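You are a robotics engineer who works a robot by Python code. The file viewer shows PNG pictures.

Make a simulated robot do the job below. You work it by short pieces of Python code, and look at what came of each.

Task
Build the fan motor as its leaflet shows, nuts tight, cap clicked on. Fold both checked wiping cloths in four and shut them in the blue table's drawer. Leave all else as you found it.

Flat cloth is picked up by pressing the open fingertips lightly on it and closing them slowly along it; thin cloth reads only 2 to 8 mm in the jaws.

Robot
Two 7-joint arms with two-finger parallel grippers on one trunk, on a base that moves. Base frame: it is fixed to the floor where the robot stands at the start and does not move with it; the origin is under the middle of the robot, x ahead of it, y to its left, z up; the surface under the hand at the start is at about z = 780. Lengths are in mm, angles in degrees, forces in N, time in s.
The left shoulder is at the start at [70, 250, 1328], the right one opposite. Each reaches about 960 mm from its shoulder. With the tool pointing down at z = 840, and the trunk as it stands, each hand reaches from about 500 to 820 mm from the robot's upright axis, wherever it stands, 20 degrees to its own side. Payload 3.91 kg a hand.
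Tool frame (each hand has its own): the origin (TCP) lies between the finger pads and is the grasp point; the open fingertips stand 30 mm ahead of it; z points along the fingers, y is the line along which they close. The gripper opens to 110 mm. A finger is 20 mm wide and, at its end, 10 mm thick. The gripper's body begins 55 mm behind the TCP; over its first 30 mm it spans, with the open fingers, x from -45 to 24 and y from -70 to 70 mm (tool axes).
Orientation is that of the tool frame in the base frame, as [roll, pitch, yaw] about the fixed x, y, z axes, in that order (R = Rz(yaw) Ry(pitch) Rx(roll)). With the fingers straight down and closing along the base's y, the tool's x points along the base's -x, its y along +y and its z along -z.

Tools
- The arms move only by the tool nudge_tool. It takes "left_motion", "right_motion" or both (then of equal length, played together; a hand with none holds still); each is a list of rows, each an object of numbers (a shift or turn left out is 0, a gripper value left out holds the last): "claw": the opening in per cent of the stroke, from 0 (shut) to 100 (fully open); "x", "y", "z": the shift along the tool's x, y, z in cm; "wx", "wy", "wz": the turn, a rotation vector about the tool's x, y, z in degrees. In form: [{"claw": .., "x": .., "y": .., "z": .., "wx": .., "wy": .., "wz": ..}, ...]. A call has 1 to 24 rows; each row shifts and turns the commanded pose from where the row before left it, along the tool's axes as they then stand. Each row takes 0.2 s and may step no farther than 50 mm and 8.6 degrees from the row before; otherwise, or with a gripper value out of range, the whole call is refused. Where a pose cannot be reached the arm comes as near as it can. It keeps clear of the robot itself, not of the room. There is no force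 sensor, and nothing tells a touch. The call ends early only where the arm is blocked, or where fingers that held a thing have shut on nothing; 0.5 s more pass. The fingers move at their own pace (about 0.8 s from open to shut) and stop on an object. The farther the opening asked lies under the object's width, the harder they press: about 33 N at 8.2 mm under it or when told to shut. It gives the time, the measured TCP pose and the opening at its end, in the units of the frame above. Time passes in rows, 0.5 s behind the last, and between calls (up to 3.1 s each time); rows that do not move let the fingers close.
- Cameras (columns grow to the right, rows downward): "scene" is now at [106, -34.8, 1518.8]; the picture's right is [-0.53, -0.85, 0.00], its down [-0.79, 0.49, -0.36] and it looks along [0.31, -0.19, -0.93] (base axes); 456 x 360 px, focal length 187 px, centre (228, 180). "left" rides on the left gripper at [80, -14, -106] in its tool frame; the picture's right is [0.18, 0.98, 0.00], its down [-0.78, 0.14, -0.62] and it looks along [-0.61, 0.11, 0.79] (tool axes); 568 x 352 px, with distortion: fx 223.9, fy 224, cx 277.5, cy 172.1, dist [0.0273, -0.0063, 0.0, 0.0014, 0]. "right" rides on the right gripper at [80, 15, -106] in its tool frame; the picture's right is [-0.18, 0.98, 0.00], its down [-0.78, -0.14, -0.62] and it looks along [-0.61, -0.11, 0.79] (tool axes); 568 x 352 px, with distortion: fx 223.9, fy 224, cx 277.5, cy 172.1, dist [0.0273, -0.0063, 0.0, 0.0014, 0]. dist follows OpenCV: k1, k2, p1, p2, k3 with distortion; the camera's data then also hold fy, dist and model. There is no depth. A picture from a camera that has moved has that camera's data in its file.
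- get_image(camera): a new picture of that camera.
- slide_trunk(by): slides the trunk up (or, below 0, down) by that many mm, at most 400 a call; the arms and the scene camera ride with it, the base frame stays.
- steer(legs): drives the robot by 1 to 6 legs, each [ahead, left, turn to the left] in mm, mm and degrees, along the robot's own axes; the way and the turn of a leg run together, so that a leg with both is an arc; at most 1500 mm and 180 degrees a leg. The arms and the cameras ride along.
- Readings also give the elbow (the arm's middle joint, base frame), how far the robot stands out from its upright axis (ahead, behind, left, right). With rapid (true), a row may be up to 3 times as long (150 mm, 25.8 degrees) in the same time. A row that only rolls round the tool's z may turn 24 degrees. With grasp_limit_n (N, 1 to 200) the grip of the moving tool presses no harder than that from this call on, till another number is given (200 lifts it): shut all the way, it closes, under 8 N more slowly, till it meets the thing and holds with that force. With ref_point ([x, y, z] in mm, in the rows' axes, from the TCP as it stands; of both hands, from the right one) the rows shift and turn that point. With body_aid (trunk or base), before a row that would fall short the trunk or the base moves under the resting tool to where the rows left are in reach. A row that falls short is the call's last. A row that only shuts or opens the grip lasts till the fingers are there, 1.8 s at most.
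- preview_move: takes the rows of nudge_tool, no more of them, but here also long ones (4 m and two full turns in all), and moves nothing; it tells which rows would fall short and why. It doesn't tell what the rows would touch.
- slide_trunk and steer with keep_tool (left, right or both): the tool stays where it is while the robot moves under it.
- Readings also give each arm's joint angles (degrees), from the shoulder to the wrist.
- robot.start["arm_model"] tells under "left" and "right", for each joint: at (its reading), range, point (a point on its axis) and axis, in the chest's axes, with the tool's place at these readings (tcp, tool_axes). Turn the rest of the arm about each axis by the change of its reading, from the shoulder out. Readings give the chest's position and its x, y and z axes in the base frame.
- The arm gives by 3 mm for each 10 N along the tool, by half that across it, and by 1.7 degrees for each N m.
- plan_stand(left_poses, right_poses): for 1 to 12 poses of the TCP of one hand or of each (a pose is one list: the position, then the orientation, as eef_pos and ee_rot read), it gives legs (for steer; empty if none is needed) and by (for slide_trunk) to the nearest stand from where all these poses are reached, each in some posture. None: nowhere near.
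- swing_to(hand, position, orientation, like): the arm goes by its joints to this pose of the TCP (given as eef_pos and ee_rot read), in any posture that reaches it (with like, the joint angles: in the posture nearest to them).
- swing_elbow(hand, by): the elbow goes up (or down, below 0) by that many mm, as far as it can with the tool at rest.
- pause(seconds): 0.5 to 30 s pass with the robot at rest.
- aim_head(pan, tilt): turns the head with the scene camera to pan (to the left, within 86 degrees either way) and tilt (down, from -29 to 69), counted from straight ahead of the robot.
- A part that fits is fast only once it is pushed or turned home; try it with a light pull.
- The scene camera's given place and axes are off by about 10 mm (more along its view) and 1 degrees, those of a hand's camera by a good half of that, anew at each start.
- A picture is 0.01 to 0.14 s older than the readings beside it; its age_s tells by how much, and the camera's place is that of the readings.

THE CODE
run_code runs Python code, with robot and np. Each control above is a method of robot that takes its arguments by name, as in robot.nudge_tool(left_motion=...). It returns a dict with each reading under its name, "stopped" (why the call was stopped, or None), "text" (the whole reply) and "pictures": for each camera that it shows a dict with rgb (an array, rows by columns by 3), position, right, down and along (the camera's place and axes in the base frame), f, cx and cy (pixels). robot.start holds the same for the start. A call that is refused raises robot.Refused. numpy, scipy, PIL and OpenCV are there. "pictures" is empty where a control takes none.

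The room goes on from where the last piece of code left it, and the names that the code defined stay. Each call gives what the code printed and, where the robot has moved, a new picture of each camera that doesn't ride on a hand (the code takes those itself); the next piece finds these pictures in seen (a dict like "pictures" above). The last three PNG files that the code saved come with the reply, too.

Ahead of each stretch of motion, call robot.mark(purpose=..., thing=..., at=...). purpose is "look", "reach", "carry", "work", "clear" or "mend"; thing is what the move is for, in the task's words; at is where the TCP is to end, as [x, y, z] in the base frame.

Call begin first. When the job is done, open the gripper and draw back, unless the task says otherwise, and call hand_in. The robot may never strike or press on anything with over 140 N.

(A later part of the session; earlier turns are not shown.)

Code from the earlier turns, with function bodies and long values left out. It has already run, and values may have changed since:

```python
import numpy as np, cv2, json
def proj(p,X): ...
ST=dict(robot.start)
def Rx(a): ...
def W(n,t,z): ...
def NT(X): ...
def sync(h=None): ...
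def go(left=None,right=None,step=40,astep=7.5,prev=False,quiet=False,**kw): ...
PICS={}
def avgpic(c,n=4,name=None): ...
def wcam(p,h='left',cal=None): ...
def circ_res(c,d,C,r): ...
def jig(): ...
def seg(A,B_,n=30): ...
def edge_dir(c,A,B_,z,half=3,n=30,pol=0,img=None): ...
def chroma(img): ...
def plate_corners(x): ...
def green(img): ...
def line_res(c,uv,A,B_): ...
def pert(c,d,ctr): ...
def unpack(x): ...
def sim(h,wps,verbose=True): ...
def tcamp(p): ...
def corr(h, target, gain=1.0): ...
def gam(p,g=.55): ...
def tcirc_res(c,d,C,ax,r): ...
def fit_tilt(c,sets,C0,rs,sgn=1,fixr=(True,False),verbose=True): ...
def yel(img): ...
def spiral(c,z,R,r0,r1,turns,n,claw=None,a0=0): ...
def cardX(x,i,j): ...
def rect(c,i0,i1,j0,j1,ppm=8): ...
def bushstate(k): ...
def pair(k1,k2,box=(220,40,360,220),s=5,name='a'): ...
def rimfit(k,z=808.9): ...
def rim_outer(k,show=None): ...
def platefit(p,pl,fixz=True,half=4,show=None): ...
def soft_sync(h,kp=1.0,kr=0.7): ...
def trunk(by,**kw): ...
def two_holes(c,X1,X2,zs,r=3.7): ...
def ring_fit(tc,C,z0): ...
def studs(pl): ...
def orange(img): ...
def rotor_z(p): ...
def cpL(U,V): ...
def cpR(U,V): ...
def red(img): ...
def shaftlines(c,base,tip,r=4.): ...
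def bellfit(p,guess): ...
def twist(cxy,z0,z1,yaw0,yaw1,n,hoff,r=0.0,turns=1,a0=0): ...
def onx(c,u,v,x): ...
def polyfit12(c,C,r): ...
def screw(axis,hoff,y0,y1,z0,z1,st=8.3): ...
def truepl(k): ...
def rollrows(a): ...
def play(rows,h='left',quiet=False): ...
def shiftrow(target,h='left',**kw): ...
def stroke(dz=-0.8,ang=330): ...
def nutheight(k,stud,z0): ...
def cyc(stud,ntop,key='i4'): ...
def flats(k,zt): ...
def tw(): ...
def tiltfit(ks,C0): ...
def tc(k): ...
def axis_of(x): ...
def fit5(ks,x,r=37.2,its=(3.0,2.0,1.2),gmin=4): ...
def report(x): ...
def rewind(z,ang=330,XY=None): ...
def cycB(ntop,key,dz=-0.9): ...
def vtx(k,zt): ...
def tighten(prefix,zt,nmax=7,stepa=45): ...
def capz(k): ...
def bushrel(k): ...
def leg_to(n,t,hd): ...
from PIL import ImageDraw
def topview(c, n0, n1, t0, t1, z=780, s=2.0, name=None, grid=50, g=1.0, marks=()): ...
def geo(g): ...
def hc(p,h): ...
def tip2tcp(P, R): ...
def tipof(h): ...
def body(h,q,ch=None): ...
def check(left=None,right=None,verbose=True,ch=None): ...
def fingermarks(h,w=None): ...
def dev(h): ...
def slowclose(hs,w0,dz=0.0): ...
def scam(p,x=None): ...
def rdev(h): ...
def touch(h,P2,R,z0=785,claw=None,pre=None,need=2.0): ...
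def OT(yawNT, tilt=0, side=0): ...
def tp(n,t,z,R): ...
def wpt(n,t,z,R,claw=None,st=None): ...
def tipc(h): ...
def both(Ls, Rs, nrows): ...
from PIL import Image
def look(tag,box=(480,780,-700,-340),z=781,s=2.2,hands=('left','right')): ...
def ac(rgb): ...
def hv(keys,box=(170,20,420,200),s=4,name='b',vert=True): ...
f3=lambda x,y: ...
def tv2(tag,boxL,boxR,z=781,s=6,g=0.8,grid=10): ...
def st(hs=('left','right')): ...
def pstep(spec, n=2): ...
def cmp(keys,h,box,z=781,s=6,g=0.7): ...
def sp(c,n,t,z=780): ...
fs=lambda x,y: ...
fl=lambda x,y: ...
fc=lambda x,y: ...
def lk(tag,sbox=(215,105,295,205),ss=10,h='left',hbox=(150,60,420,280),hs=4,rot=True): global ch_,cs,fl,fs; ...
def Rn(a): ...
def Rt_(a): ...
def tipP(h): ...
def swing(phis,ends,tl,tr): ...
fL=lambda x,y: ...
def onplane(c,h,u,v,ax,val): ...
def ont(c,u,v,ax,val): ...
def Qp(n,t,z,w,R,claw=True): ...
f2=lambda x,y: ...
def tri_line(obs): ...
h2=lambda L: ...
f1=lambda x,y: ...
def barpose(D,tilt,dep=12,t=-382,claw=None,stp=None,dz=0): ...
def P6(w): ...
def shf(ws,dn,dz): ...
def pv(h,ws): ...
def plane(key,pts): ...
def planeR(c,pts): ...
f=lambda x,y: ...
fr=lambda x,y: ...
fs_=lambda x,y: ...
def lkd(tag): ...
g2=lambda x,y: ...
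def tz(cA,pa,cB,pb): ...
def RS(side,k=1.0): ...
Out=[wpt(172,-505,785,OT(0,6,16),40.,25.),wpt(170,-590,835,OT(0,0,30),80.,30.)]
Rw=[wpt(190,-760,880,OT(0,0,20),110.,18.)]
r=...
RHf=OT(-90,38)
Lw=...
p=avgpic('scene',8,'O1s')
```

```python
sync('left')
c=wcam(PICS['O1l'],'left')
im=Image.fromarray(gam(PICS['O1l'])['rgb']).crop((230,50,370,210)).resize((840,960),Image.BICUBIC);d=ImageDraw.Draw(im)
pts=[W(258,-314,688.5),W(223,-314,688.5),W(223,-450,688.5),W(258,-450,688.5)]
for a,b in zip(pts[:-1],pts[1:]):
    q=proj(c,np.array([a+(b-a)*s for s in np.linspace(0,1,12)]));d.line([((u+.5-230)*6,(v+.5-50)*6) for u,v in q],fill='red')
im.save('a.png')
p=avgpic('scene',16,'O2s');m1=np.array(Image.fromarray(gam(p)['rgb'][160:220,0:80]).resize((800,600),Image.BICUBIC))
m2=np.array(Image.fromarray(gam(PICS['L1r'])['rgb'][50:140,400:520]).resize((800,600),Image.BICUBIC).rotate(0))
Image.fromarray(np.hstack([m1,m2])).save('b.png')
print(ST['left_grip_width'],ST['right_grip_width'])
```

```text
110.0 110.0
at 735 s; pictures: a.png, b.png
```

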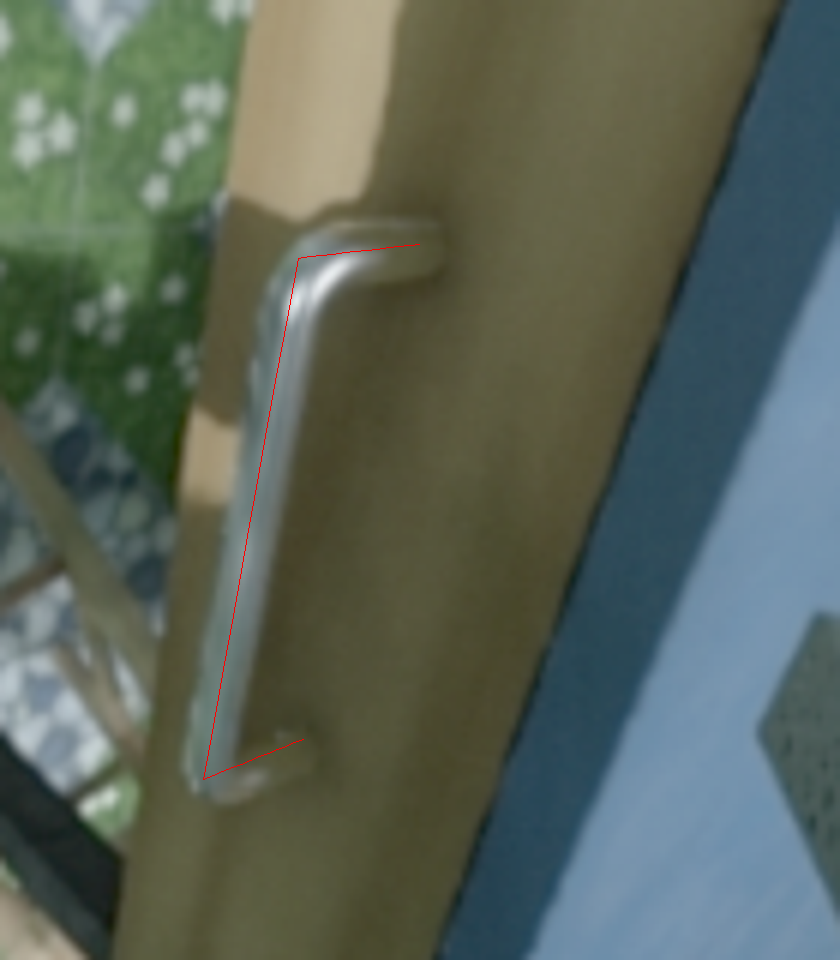

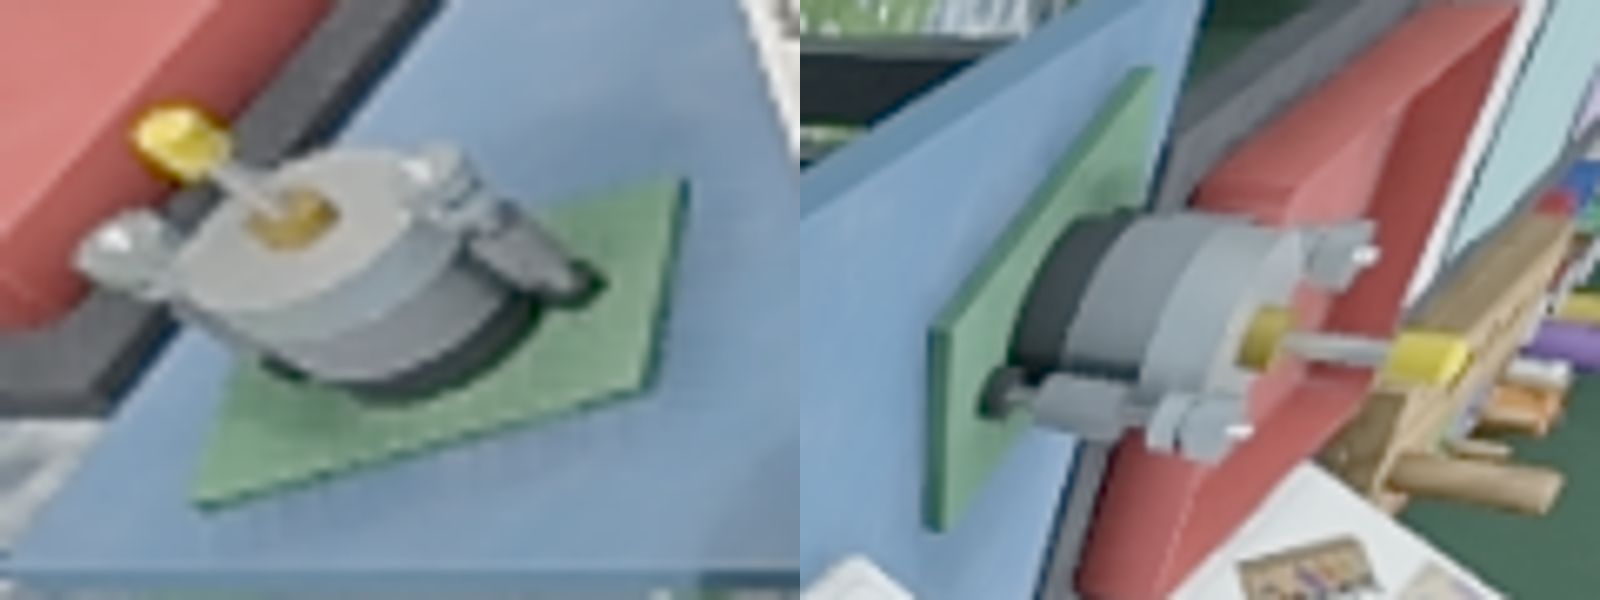

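Request:
hand_in()

```text
Handed in.
```

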